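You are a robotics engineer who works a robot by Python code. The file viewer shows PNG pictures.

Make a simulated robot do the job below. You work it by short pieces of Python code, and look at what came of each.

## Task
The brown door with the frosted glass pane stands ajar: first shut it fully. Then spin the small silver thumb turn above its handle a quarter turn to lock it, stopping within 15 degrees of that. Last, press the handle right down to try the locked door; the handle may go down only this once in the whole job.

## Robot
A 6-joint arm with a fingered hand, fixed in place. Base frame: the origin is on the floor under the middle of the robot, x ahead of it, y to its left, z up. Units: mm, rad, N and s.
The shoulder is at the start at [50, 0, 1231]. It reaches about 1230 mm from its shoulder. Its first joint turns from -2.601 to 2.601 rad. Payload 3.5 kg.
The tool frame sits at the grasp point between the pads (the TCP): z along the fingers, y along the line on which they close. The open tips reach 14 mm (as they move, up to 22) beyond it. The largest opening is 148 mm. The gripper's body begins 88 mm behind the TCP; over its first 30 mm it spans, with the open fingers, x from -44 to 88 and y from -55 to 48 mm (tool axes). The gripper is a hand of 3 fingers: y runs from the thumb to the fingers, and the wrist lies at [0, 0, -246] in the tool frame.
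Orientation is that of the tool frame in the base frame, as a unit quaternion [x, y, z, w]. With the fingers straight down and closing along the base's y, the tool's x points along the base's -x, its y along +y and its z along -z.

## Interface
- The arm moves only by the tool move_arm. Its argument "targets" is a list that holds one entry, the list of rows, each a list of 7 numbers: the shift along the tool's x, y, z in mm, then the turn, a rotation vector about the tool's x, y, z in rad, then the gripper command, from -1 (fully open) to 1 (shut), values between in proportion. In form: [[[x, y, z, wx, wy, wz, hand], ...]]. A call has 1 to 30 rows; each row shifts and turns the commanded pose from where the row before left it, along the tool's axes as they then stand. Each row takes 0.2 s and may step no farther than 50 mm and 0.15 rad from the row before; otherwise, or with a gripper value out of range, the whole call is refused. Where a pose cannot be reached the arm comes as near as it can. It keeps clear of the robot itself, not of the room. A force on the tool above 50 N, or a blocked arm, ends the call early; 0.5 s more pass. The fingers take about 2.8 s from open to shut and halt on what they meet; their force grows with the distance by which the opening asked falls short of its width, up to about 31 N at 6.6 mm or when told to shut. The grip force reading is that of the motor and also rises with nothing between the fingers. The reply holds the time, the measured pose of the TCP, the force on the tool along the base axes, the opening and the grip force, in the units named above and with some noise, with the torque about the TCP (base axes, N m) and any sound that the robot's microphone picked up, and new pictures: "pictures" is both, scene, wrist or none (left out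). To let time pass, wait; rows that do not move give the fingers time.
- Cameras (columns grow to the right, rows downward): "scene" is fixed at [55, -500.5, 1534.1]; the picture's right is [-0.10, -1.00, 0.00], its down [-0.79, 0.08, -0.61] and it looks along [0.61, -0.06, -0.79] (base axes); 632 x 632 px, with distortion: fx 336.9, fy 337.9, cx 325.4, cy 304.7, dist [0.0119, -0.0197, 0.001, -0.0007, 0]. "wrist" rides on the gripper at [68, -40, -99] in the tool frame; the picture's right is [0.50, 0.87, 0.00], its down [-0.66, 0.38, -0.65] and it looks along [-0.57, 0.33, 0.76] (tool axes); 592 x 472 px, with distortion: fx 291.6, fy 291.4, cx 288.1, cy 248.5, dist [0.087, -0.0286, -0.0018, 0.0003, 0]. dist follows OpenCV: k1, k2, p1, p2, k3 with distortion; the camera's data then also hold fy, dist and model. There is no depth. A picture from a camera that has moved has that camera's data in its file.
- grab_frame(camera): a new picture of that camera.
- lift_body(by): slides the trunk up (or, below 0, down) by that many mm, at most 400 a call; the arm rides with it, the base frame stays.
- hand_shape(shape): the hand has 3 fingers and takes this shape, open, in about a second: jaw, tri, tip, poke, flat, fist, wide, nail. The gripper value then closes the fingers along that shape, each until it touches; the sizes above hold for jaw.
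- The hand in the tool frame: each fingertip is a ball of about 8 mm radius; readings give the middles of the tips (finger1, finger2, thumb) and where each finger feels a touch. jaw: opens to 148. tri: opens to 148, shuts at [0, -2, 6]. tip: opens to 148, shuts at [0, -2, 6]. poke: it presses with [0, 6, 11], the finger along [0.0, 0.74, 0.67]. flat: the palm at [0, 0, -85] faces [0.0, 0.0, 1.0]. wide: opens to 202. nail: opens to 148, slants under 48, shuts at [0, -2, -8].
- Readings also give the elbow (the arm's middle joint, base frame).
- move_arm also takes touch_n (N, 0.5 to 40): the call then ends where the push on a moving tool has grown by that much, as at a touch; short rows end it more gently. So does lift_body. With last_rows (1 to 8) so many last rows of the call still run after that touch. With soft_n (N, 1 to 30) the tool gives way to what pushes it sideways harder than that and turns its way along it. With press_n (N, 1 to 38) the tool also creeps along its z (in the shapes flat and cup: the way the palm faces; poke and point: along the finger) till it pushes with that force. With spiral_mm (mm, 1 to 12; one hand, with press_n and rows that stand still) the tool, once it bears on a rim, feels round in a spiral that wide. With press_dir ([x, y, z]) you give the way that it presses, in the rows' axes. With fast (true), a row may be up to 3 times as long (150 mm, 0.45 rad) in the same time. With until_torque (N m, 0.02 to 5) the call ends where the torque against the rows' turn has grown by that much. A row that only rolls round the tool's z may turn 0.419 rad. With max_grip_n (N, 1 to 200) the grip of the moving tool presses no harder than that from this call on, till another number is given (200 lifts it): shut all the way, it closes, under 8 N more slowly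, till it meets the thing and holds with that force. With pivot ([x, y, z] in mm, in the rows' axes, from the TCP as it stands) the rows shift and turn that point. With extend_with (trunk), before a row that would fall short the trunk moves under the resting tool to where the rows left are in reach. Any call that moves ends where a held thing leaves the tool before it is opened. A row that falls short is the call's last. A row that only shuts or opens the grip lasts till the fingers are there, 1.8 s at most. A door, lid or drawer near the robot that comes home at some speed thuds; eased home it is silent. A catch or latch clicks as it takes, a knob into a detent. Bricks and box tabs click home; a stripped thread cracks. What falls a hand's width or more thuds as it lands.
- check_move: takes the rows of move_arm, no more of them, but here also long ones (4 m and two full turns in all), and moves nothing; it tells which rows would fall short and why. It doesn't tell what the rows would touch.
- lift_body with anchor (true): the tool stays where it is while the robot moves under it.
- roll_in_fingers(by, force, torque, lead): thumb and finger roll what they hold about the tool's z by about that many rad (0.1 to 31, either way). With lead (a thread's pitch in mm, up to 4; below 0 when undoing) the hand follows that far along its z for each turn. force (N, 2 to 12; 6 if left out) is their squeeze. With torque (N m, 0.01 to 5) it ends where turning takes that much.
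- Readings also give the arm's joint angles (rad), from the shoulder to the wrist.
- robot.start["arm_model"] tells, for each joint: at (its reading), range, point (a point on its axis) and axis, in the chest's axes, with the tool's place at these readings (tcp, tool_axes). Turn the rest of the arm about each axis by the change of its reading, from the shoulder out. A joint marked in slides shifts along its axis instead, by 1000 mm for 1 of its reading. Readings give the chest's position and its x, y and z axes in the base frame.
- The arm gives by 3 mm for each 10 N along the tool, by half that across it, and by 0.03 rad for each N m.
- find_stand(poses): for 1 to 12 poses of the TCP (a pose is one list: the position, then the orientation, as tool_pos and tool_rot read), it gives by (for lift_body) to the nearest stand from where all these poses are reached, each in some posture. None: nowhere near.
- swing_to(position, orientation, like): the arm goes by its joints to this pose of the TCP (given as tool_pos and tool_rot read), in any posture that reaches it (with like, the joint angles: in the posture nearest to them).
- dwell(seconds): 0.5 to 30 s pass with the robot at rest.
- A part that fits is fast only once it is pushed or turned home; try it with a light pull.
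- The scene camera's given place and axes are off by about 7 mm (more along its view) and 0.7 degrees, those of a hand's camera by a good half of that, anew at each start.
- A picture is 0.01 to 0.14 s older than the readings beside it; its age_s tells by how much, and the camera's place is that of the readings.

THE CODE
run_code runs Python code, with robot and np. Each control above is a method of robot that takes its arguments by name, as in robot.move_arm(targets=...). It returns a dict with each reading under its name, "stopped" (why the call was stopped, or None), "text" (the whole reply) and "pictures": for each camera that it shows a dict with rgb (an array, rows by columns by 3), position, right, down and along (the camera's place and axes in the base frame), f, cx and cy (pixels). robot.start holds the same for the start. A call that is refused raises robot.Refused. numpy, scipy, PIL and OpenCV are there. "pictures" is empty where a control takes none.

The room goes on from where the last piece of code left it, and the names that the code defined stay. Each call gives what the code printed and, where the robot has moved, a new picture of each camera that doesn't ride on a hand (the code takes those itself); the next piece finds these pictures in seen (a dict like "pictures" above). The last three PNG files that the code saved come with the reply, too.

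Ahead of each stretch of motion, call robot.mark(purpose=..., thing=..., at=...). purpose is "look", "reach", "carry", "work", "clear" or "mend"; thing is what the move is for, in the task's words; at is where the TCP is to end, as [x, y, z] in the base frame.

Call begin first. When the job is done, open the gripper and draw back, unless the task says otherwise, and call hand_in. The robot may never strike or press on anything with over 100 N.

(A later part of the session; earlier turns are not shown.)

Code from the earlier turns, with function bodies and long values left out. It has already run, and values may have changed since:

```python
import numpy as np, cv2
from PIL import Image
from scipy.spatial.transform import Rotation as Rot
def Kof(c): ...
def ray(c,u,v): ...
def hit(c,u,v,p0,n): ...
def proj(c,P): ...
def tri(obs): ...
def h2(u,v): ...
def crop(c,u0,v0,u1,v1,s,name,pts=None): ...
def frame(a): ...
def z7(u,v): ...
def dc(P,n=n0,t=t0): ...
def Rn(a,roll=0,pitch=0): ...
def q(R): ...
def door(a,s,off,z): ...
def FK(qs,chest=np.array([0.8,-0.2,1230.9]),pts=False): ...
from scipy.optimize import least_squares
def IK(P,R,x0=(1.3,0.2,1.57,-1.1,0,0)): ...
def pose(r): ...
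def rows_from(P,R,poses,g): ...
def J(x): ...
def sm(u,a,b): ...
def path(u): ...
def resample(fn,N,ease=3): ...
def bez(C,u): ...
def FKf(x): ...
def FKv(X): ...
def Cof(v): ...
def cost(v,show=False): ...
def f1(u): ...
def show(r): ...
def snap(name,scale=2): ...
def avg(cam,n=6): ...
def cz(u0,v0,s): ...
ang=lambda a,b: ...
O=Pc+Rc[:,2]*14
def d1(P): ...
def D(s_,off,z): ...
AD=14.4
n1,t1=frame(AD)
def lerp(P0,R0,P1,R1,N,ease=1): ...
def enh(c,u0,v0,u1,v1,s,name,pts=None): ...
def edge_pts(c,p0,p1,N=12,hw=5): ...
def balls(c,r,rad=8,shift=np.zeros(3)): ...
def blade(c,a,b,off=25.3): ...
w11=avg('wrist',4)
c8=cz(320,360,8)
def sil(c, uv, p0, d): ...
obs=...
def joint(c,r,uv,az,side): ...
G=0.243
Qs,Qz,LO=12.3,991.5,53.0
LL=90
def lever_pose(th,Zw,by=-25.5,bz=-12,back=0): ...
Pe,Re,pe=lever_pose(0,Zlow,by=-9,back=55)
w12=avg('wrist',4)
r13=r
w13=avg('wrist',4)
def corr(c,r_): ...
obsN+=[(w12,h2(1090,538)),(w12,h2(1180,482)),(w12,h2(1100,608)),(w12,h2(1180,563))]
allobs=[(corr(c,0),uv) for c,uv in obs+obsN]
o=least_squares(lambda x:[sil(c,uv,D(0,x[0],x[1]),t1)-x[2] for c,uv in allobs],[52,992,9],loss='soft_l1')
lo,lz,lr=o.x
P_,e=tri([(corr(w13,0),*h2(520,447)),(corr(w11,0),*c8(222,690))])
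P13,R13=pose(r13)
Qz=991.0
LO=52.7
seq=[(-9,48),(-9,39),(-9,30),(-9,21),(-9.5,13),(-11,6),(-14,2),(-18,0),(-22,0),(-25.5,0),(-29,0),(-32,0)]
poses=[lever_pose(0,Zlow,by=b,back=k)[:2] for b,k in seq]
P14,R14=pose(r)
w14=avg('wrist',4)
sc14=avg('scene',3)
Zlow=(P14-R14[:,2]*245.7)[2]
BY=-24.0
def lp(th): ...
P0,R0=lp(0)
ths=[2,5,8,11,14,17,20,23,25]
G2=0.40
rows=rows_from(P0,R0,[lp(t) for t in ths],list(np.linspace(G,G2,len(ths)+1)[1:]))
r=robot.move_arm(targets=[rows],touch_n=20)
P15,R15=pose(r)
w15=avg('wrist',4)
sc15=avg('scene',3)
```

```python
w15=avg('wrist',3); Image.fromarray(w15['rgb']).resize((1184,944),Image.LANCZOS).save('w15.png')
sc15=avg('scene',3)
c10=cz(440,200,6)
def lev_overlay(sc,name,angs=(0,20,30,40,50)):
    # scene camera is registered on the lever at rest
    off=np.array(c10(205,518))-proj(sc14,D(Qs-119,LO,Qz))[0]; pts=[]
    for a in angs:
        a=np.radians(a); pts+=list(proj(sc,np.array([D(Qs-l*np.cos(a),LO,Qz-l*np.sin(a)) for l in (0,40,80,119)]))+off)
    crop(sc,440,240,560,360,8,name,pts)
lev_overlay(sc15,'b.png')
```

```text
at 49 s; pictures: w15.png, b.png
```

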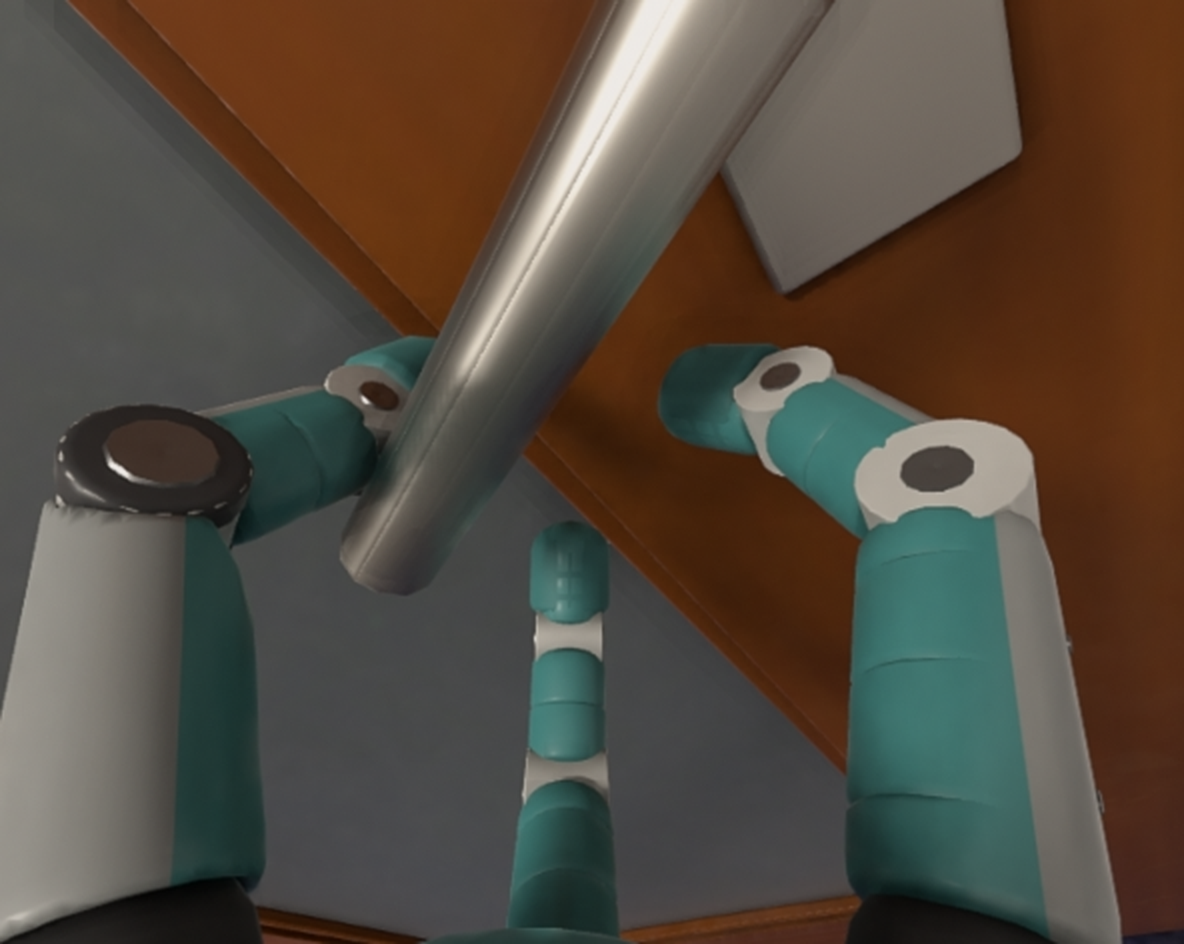

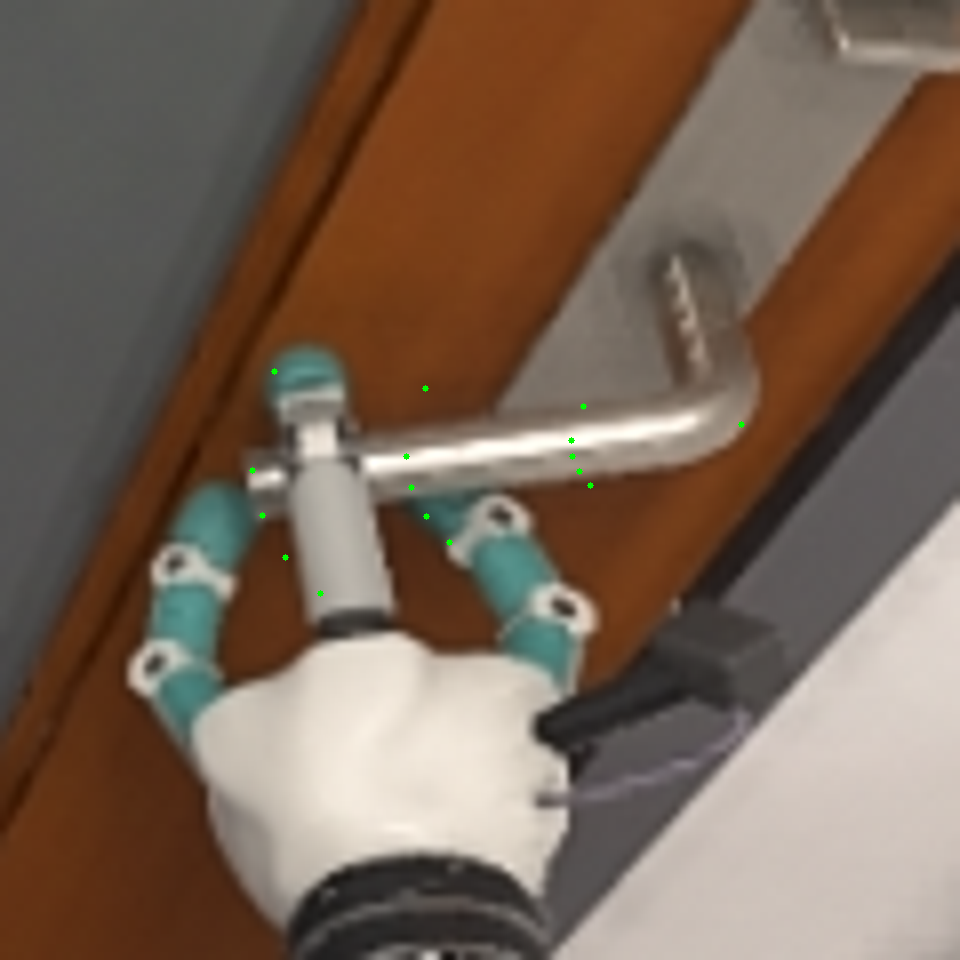

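```python
ths=list(np.arange(27.5,63,2.5))
rows=rows_from(*lp(25),[lp(t) for t in ths],G2); print(robot.check_move(targets=[rows])['text'])
r=robot.move_arm(targets=[rows],touch_n=12); show(r); r16=r; P16,R16=pose(r); print(d1(P16),'F tool',R16.T@np.array(r['wrist_force']))
def th_of(R): return min(np.arange(-5,70,.25),key=lambda t:Rot.from_matrix(lp(t)[1].T@R).magnitude())
print('hand angle',th_of(R16))
w16=avg('wrist',1); sc16=avg('scene',1)
w16=avg('wrist',1); Image.fromarray(w16['rgb']).resize((1184,944),Image.LANCZOS).save('w16.png')
sc16=avg('scene',2); lev_overlay(sc16,'b.png')
```

```text
every row is in reach
fingertips at the last pose, as now bent (base frame): [[479.0, -967.0, 913.0], [476.0, -942.0, 867.0], [491.0, -916.0, 911.0]]
t: 51.3
tool_pos: [492.8, -909.2, 906.7]
tool_rot: [0.66, -0.38, 0.625, -0.174]
wrist_force: [6.9, 6.1, 13.4]
wrist_torque: [0.24, 0.32, -0.26]
finger_gap: 43.7
grasp_force: 0.0
shape: jaw
fingertips: [[26.5, 15.4, 6.4], [-25.3, 15.5, 6.3], [-0.2, -29.1, 5.1]]
touch: [-, -, [-0.8, -35.7, -19.9]]
joint angles: [1.333, 0.0, 0.218, 0.216, 1.391, -1.091, 0.88]
elbow: [234.2, -750.0, 946.4]
joints allow a turn about the tool's z of: [2.094, -3.84]
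trunk travel left (down, up): [-460.0, 510.0]
chest position: [-0.7, 2.2, 944.4]
chest axes: [[1.0, 0.0003, 0.0], [-0.0003, 1.0, -0.0015], [0.0, 0.0015, 1.0]]
heard: thud
stopped in row 10: the force on the tool changed by as much as was asked; the commanded pose now lies on the row's line, as far along as the tool got
[-43.74  33.8  906.7 ] F tool [  4.42 -15.36   2.97]
hand angle 44.5
at 51 s; pictures: scene, w16.png, b.png
```

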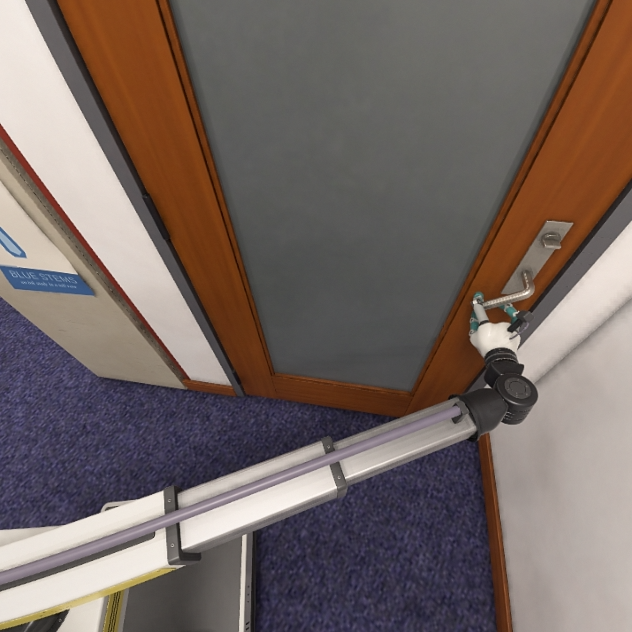

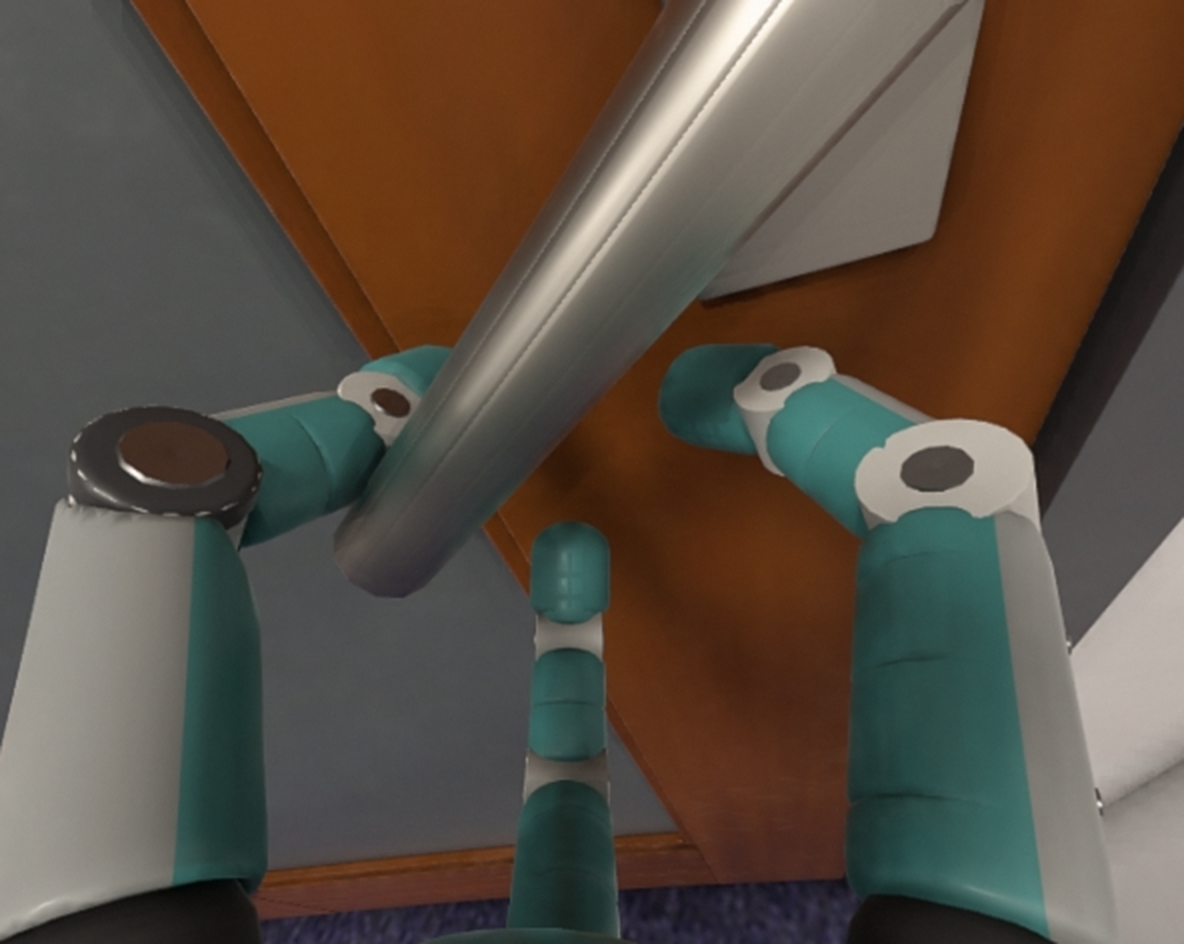

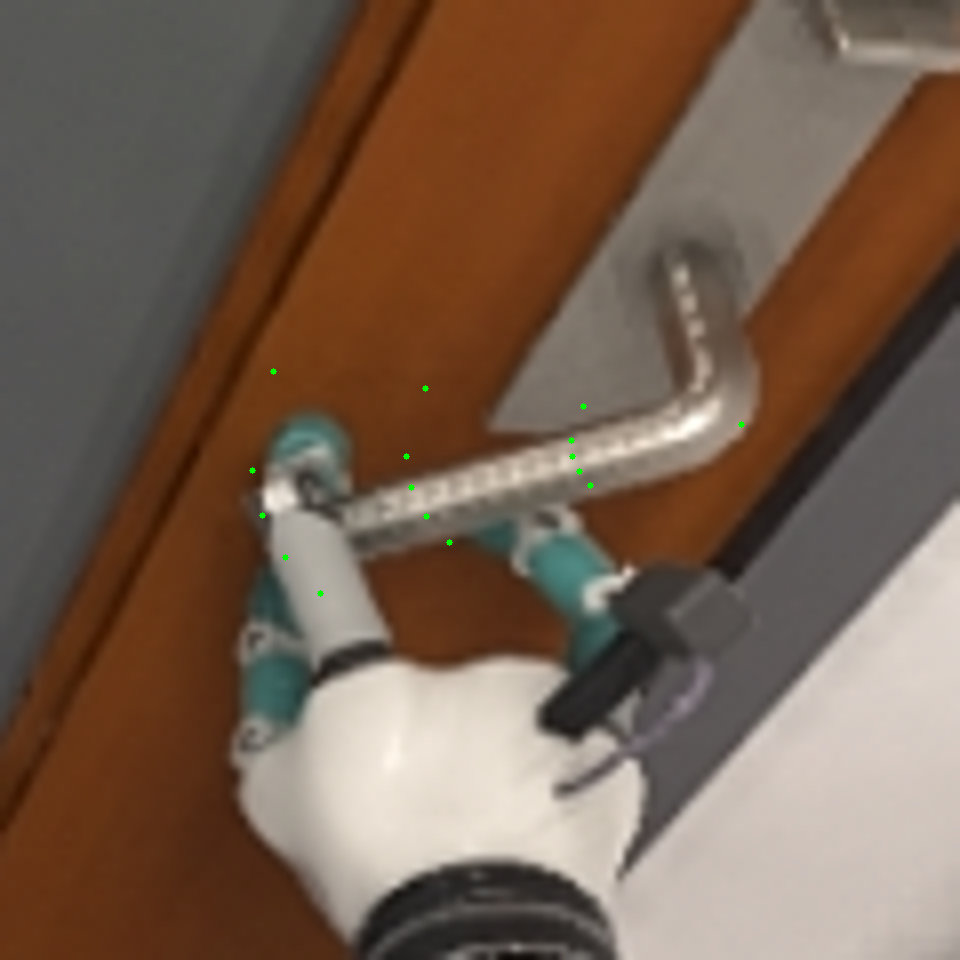

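```python
for t in (25,44.5,47.5,50): print(t,d1(lp(t)[0]),np.round(IK(*lp(t),x0=(1.3,.2,1.5,-1.1,1,-280))[0],3).tolist())
def lever_angle(c,lines):
    cc_=corr(c,0); pts=np.vstack([edge_pts(c,h2(*a),h2(*b),8,6) for a,b in lines])
    def f(x):
        a=np.radians(x[0]); d=-t1*np.cos(a)-np.array([0,0,np.sin(a)])
        return [sil(cc_,uv,D(Qs,x[1],Qz),d)-8.8 for uv in pts]
    o=least_squares(f,[25,LO],loss='soft_l1'); return o.x,np.abs(o.fun).mean()
print(lever_angle(w14,[((430,335),(560,22)),((455,525),(700,130))]))
print(lever_angle(w15,[((440,335),(585,22)),((450,555),(710,185))]))
L16=[((455,340),(655,22)),((445,560),(690,305))]
print(lever_angle(w16,L16))
# has the door moved? compare the plate's top edge in the scene pictures
def sh(a,b):
    f=lambda c:cv2.cvtColor(c['rgb'][212:252,535:580],cv2.COLOR_RGB2GRAY).astype(np.float32)
    W=np.eye(2,3,dtype=np.float32); return cv2.findTransformECC(f(a),f(b),W,cv2.MOTION_TRANSLATION)[1][:,2]
print(sh(sc14,sc15),sh(sc14,sc16),proj(sc14,D(12,5,1130))-proj(sc14,D(12,0,1130)))
```

```text
25 [-59.12  41.82 930.47] [1.334, 0.207, 1.498, -1.084, 1.168, -284.755]
44.5 [-35.07  43.12 909.14] [1.346, 0.218, 1.401, -1.1, 0.872, -284.755]
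47.5 [-30.81  43.17 906.66] [1.348, 0.22, 1.39, -1.103, 0.824, -284.755]
50 [-27.17  43.18 904.78] [1.349, 0.222, 1.381, -1.105, 0.784, -284.755]
(array([-34.96, 136.85]), np.float64(0.12028846841830476))
(array([20.57, 60.57]), np.float64(0.9523861042734868))
(array([36.97, 60.37]), np.float64(0.711436131076197))
[0.19 0.45] [0.2  0.45] [[0.69 1.73]]
at 51 s; pictures: none, as the robot has not moved
```

```python
rows=rows_from(*lp(47.5),[lp(t) for t in (49,50.5,52,53)],G2)
r=robot.move_arm(targets=[rows],touch_n=9); show(r); r17=r; P17,R17=pose(r); print(d1(P17),'F tool',R17.T@np.array(r['wrist_force']),'hand angle',th_of(R17))
w17=avg('wrist',1); Image.fromarray(w17['rgb']).resize((1184,944),Image.LANCZOS).save('w17.png')
sc17=avg('scene',3); lev_overlay(sc17,'b.png')
def sc_edge(c):
    c11=cz(440,240,8); p=edge_pts(c,c11(380,500),c11(640,420),8,3); return p
print(sc_edge(sc16).T); print(sc_edge(sc17).T)
```

```text
t: 52.6
tool_pos: [495.9, -909.9, 902.8]
tool_rot: [0.672, -0.368, 0.621, -0.161]
wrist_force: [9.1, 6.0, 14.1]
wrist_torque: [0.3, 0.4, -0.38]
finger_gap: 43.1
grasp_force: 0.0
shape: jaw
fingertips: [[26.5, 15.4, 6.4], [-25.3, 15.5, 6.3], [-0.2, -27.4, 5.7]]
touch: [-, -, [-1.0, -38.8, -25.1]]
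joint angles: [1.328, 0.0, 0.22, 0.218, 1.37, -1.087, 0.85]
elbow: [237.2, -752.3, 943.6]
joints allow a turn about the tool's z of: [2.094, -3.84]
trunk travel left (down, up): [-460.0, 510.0]
chest position: [-0.7, 2.3, 944.4]
chest axes: [[1.0, 0.0, 0.0], [0.0, 1.0, -0.0016], [0.0, 0.0016, 1.0]]
stopped in row 4: the force on the tool changed by as much as was asked; the commanded pose now lies on the row's line, as far along as the tool got
[-43.83  30.62 902.8 ] F tool [  5.54 -16.26   4.76] hand angle 47.0
[[486.78 492.5  496.13 500.77 505.45 510.13 514.8  519.51]
 [301.14 303.23 298.5  297.05 295.77 294.44 293.09 291.88]]
[[486.81 492.51 496.13 500.81 505.47 510.13 514.8  519.51]
 [301.25 303.23 298.5  297.17 295.81 294.44 293.1  291.89]]
at 53 s; pictures: scene, w17.png, b.png
```

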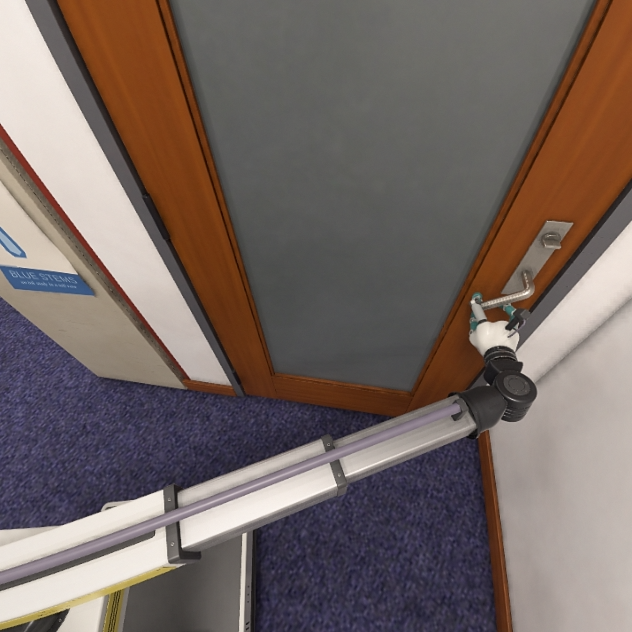

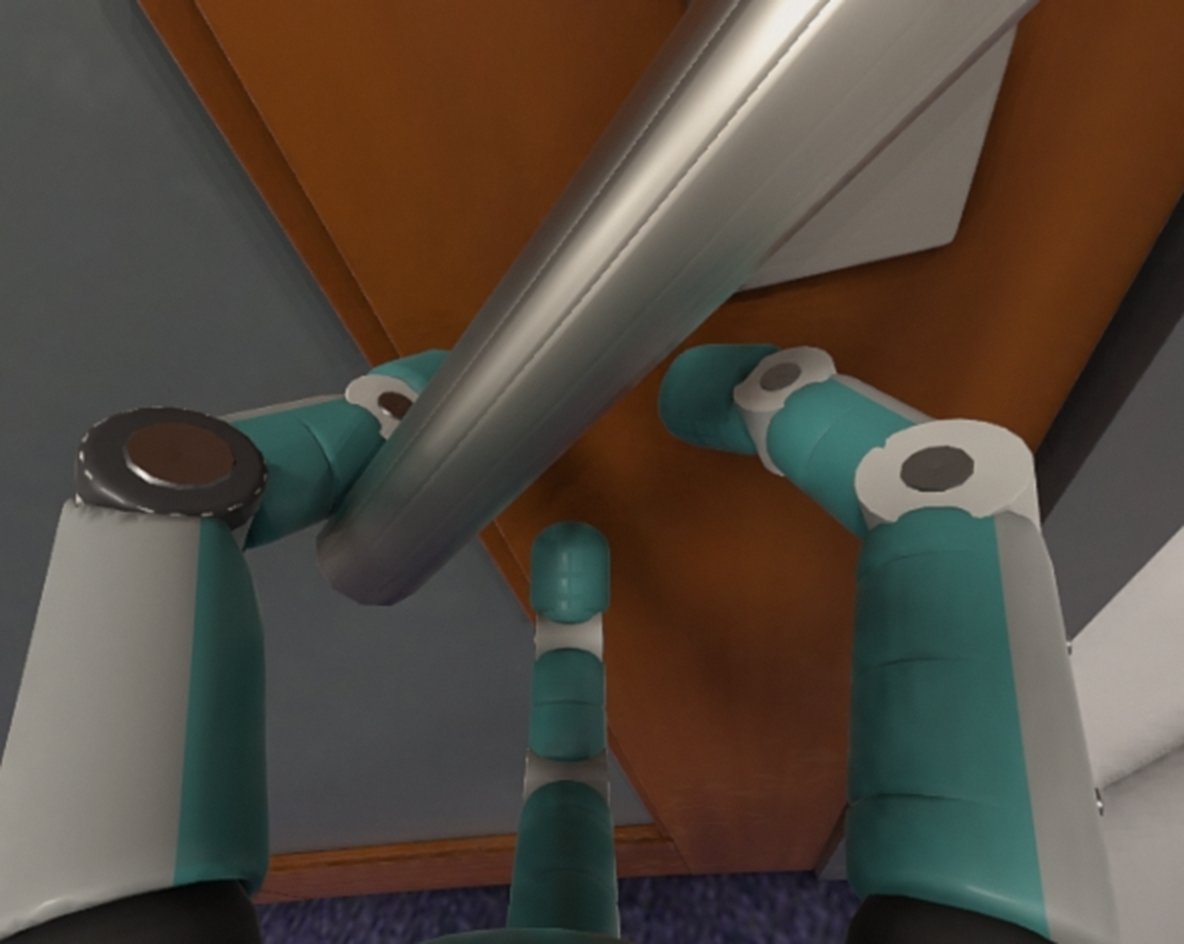

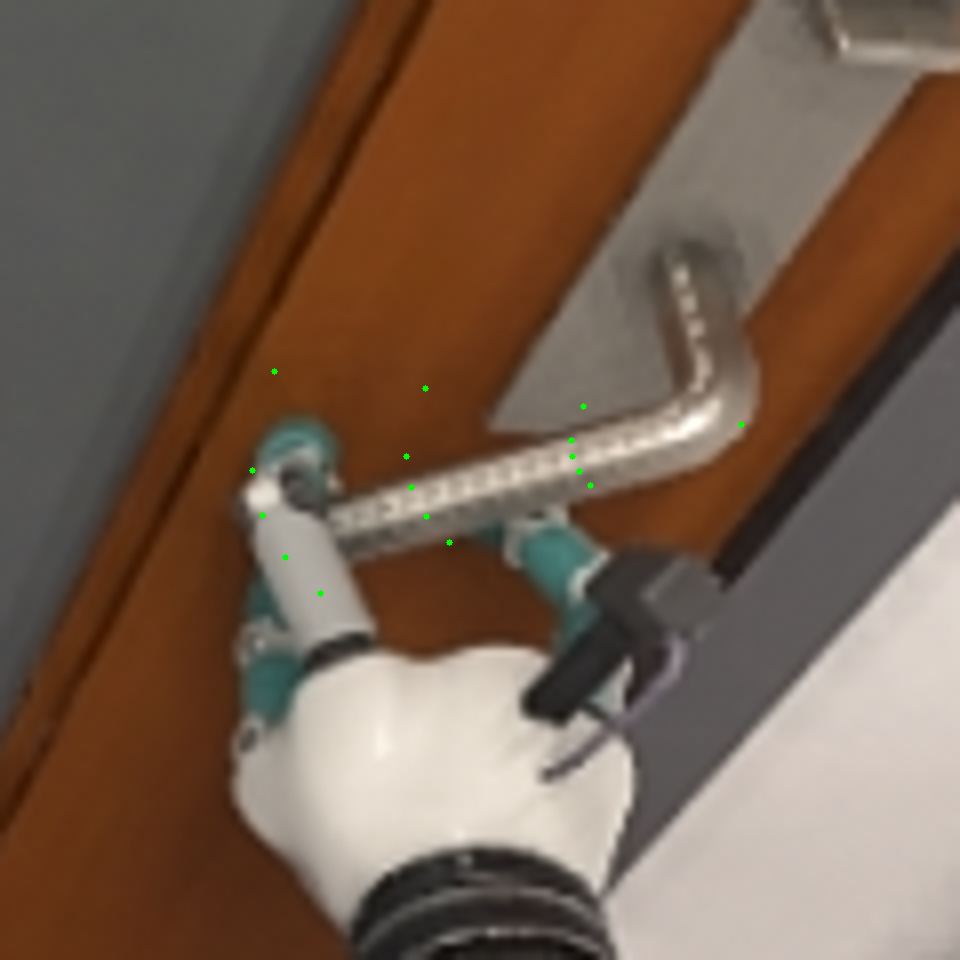

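```python
ths=[50,46,42,38,34,30,26,22,18,14,10,6,3,0,-3,-6]
poses=[lp(t) for t in ths]; g=[G2]*13+[0.3,0.15,0.0]
Pl,Rl=poses[-1]
for b,gi in zip([4,12,25,42,62,82,102,118,128,132],[-0.15,-0.3,-0.45,-0.6,-0.75,-0.9,-1,-1,-1,-1]):
    poses.append((Pl-n1*b,Rl)); g.append(gi)
rows=rows_from(*lp(52),poses,g); print(robot.check_move(targets=[rows])['text'])
robot.mark(purpose='clear',thing='door handle',at=[float(v) for v in poses[-1][0]])
r=robot.move_arm(targets=[rows]); show(r); r18=r; P18,R18=pose(r); print(d1(P18),d1(poses[-1][0]))
w18=avg('wrist',3); Image.fromarray(w18['rgb']).resize((1184,944),Image.LANCZOS).save('w18.png')
sc18=avg('scene',4); crop(sc18,440,200,600,380,6,'b.png'); print('door shift px',sh(sc14,sc18))
```

```text
would fall short: row 13 (row 13: the arm can't take that pose from this posture; short by 8.0 mm and 0.052 rad; no clear posture reaches the last pose from here; with extend_with the robot looks for a place from which the rows are in reach)
fingertips at the last pose, as now bent (base frame): [[383.0, -858.0, 964.0], [396.0, -808.0, 974.0], [381.0, -839.0, 1010.0]]
t: 56.7
tool_pos: [509.0, -868.1, 975.5]
tool_rot: [0.366, -0.553, 0.565, -0.491]
wrist_force: [0.2, 0.0, 0.8]
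wrist_torque: [-0.01, 0.01, 0.02]
finger_gap: 72.9
grasp_force: 0.2
shape: jaw
fingertips: [[39.2, 21.3, 6.8], [-39.4, 22.2, 5.5], [-0.5, -45.6, 6.0]]
joint angles: [1.299, 0.0, 0.197, 0.195, 1.712, -1.033, 1.63]
elbow: [247.6, -702.5, 944.7]
out of reach, approached as far as the arm can: row 16 (row 16: the arm can't take that pose from this posture; short by 8.0 mm and 0.052 rad)
joints allow a turn about the tool's z of: [1.222, -4.538]
trunk travel left (down, up): [-460.0, 510.0]
chest position: [-0.5, 0.7, 944.7]
chest axes: [[1.0, 0.0, 0.0001], [0.0, 1.0, 0.0001], [-0.0001, -0.0001, 1.0]]
[-87.58  28.33 975.5 ] [-79.72 169.38 978.35]
door shift px [0.18 0.45]
at 57 s; pictures: scene, w18.png, b.png
```

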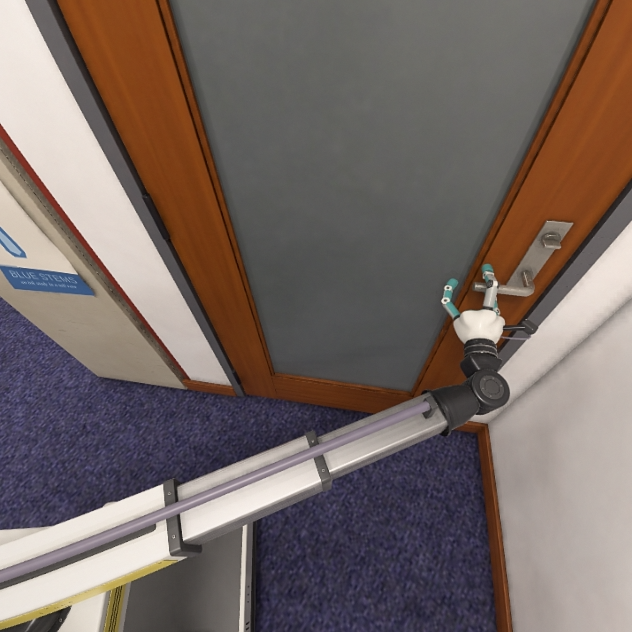

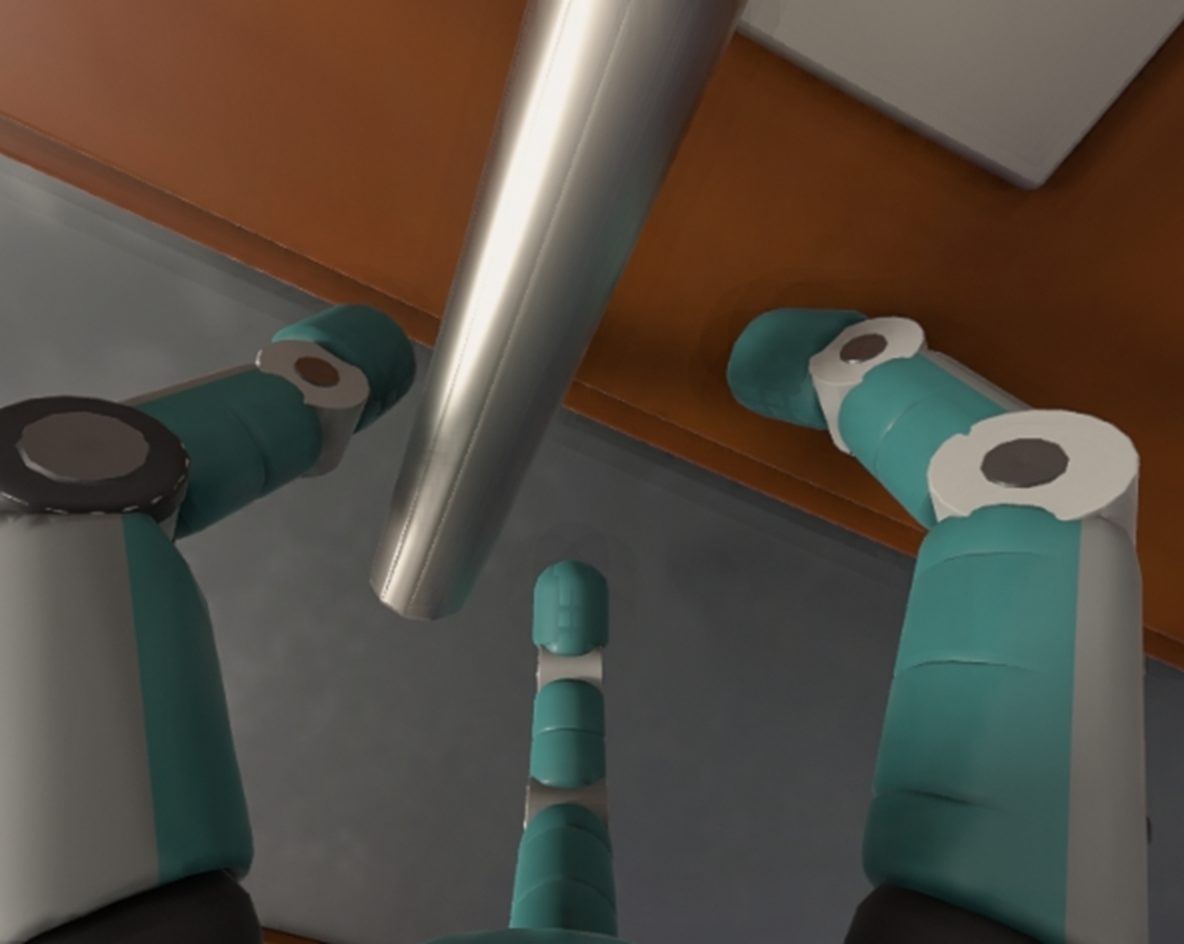

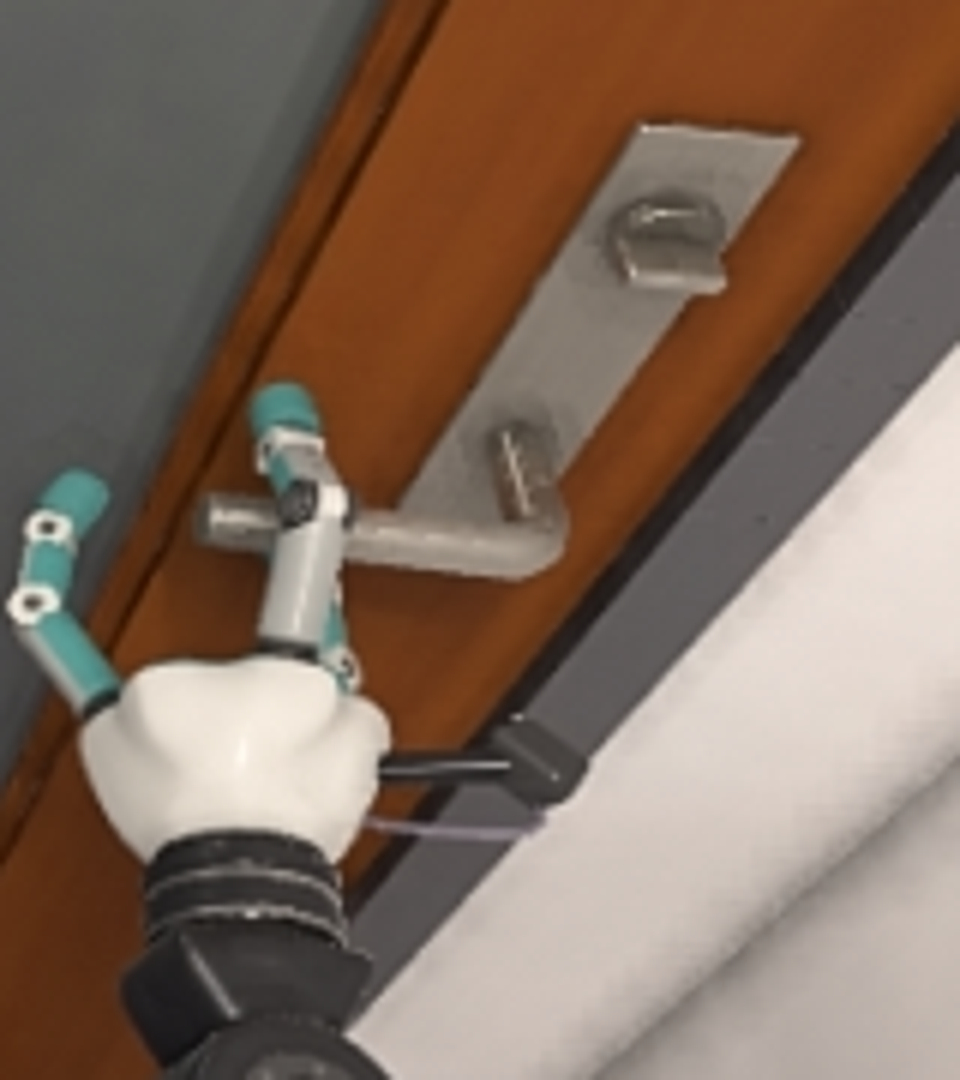

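```python
print(robot.check_move(targets=[[[0,0,0,0,0,0,0]]])['text'])
print(P18+np.array(r18['fingertips'])@R18.T, 'lever in tool',R18.T@(D(-87,LO+1.3,Qz)-P18))
bs=[0,3,10,22,40,60,80,100,118,130,135]; g=[-0.2,-0.35,-0.5,-0.65,-0.8,-0.95,-1,-1,-1,-1,-1]
poses=[(P18-n1*b,R18) for b in bs]
rows=rows_from(P18,R18,poses[1:],g[:-1]); print(robot.check_move(targets=[rows])['text'])
```

```text
every row is in reach
fingertips at the last pose, as now bent (base frame): [[507.0, -905.0, 949.0], [527.0, -830.0, 960.0], [507.0, -874.0, 1021.0]]
[[ 508.9  -905.52  950.28]
 [ 527.44 -829.67  959.41]
 [ 508.02 -873.49 1021.17]] lever in tool [ -1.34 -18.46 -23.6 ]
every row is in reach
fingertips at the last pose, as now bent (base frame): [[376.0, -872.0, 949.0], [396.0, -797.0, 960.0], [376.0, -841.0, 1021.0]]
at 57 s; pictures: scene
```

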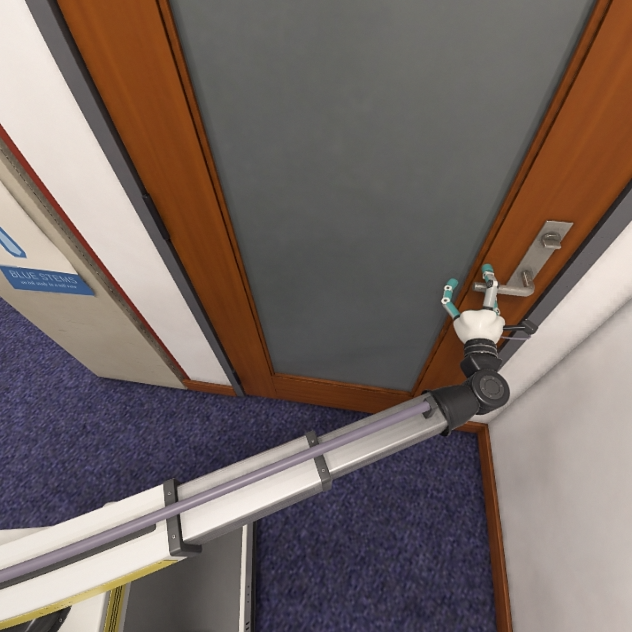

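```python
robot.mark(purpose='clear',thing='door handle',at=[float(v) for v in poses[-1][0]])
r=robot.move_arm(targets=[rows]); show(r); r19=r; print(d1(pose(r)[0]))
w19=avg('wrist',3); Image.fromarray(w19['rgb']).resize((1184,944),Image.LANCZOS).save('w19.png')
sc19=avg('scene',4); crop(sc19,460,200,600,320,8,'b.png'); print('door shift px',sh(sc14,sc19))
```

```text
t: 59.8
tool_pos: [377.1, -835.0, 975.3]
tool_rot: [0.365, -0.552, 0.566, -0.492]
wrist_force: [-0.9, 0.1, -0.6]
wrist_torque: [-0.01, 0.02, -0.01]
finger_gap: 147.6
grasp_force: 0.1
shape: jaw
fingertips: [[70.4, 41.0, 5.7], [-72.0, 41.4, 6.2], [-0.3, -82.4, 6.1]]
joint angles: [1.45, 0.0, 0.168, 0.166, 1.707, -1.183, 1.651]
elbow: [133.6, -670.0, 943.9]
joints allow a turn about the tool's z of: [1.222, -4.538]
trunk travel left (down, up): [-460.0, 510.0]
chest position: [-0.5, 0.7, 944.7]
chest axes: [[1.0, 0.0, 0.0], [0.0, 1.0, 0.0002], [0.0, -0.0002, 1.0]]
[-86.84 164.32 975.3 ]
door shift px [0.17 0.46]
at 60 s; pictures: scene, w19.png, b.png
```

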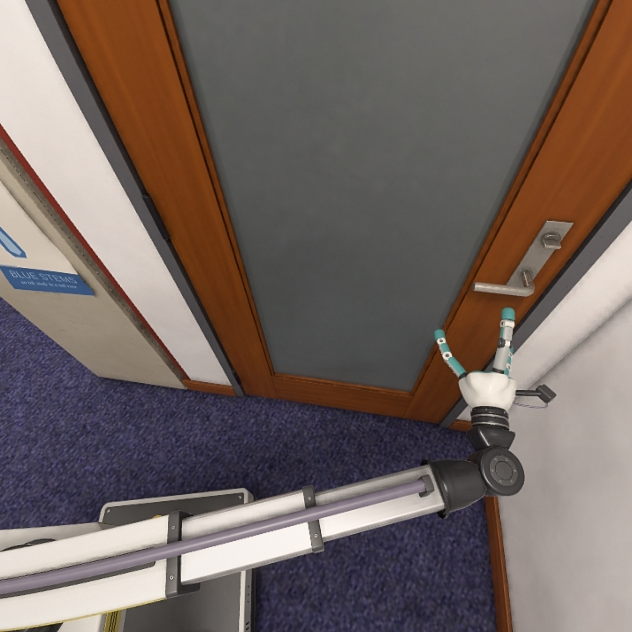

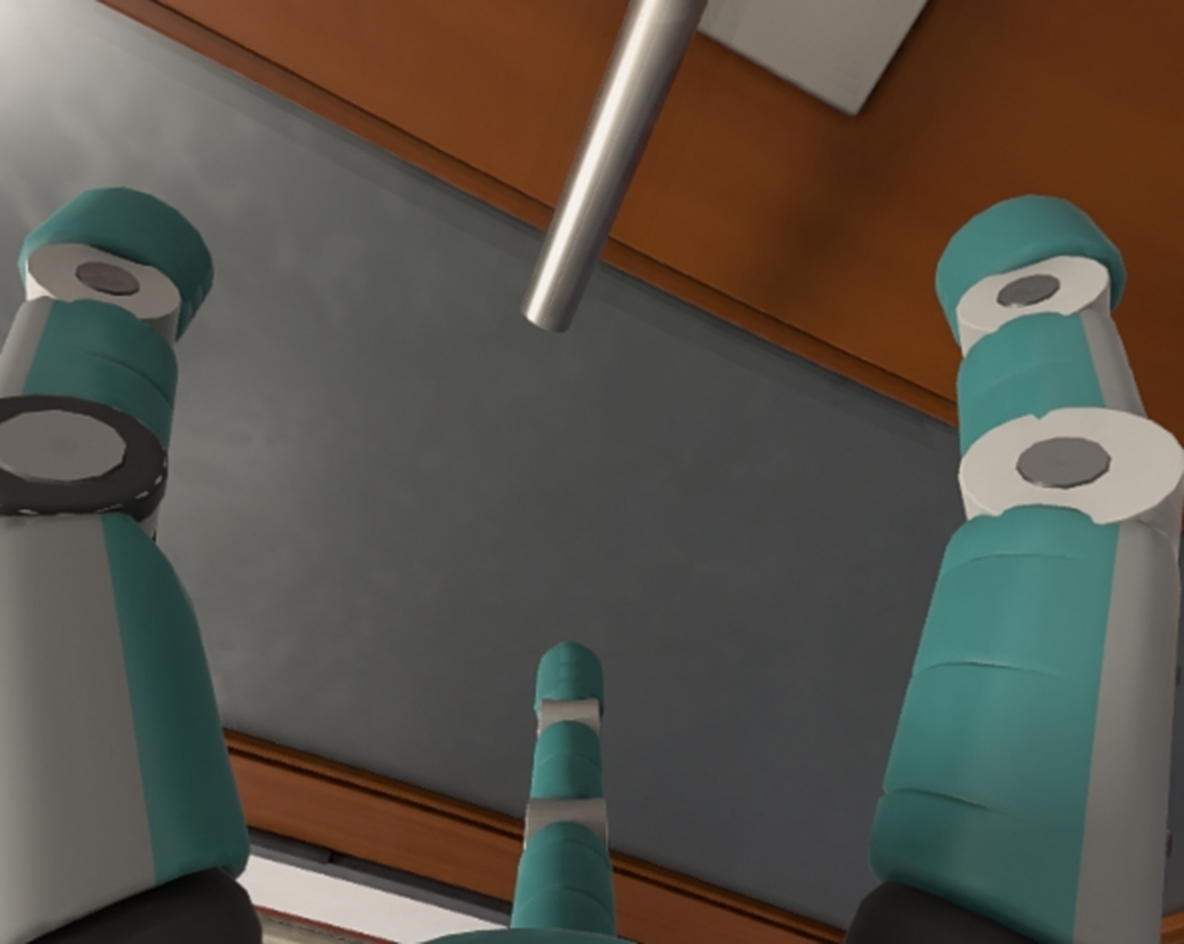

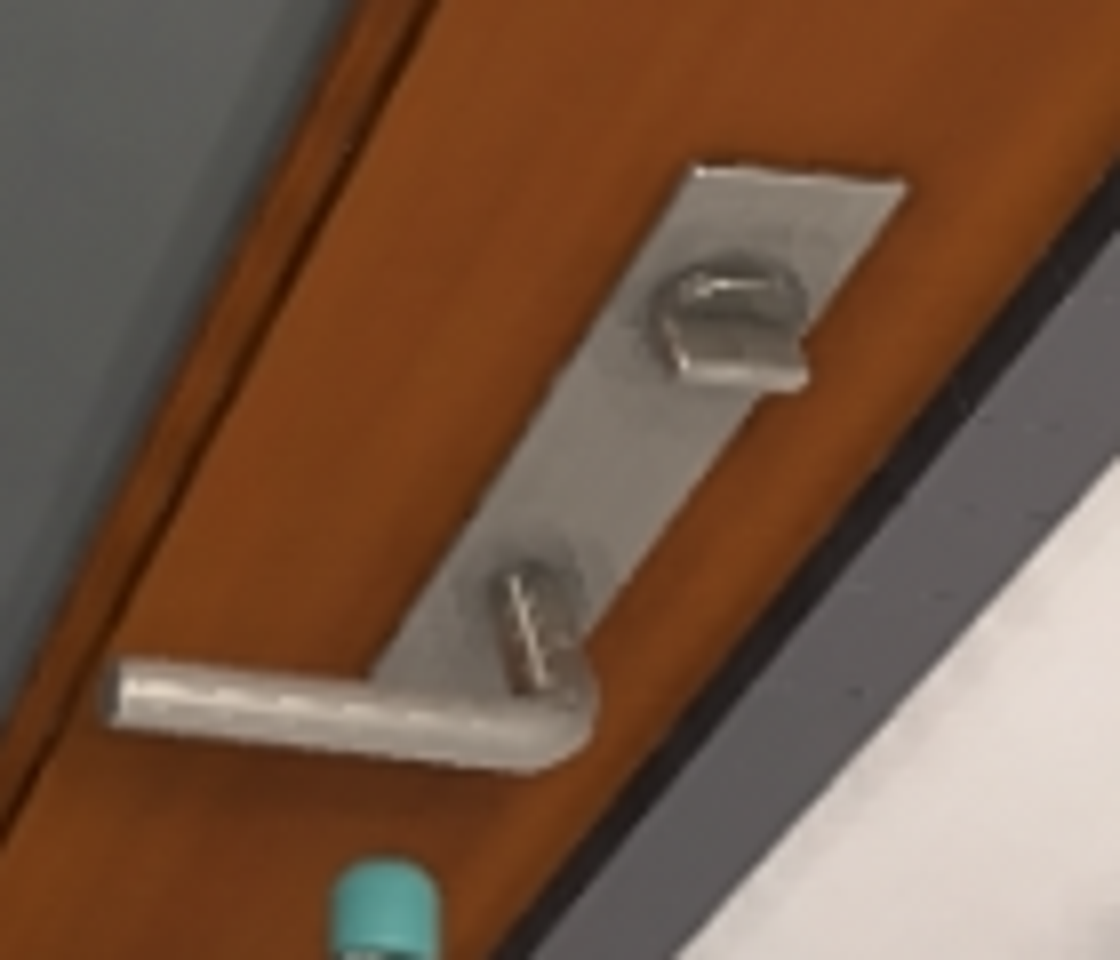

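Request:
hand_in()

```text
Handed in.
```

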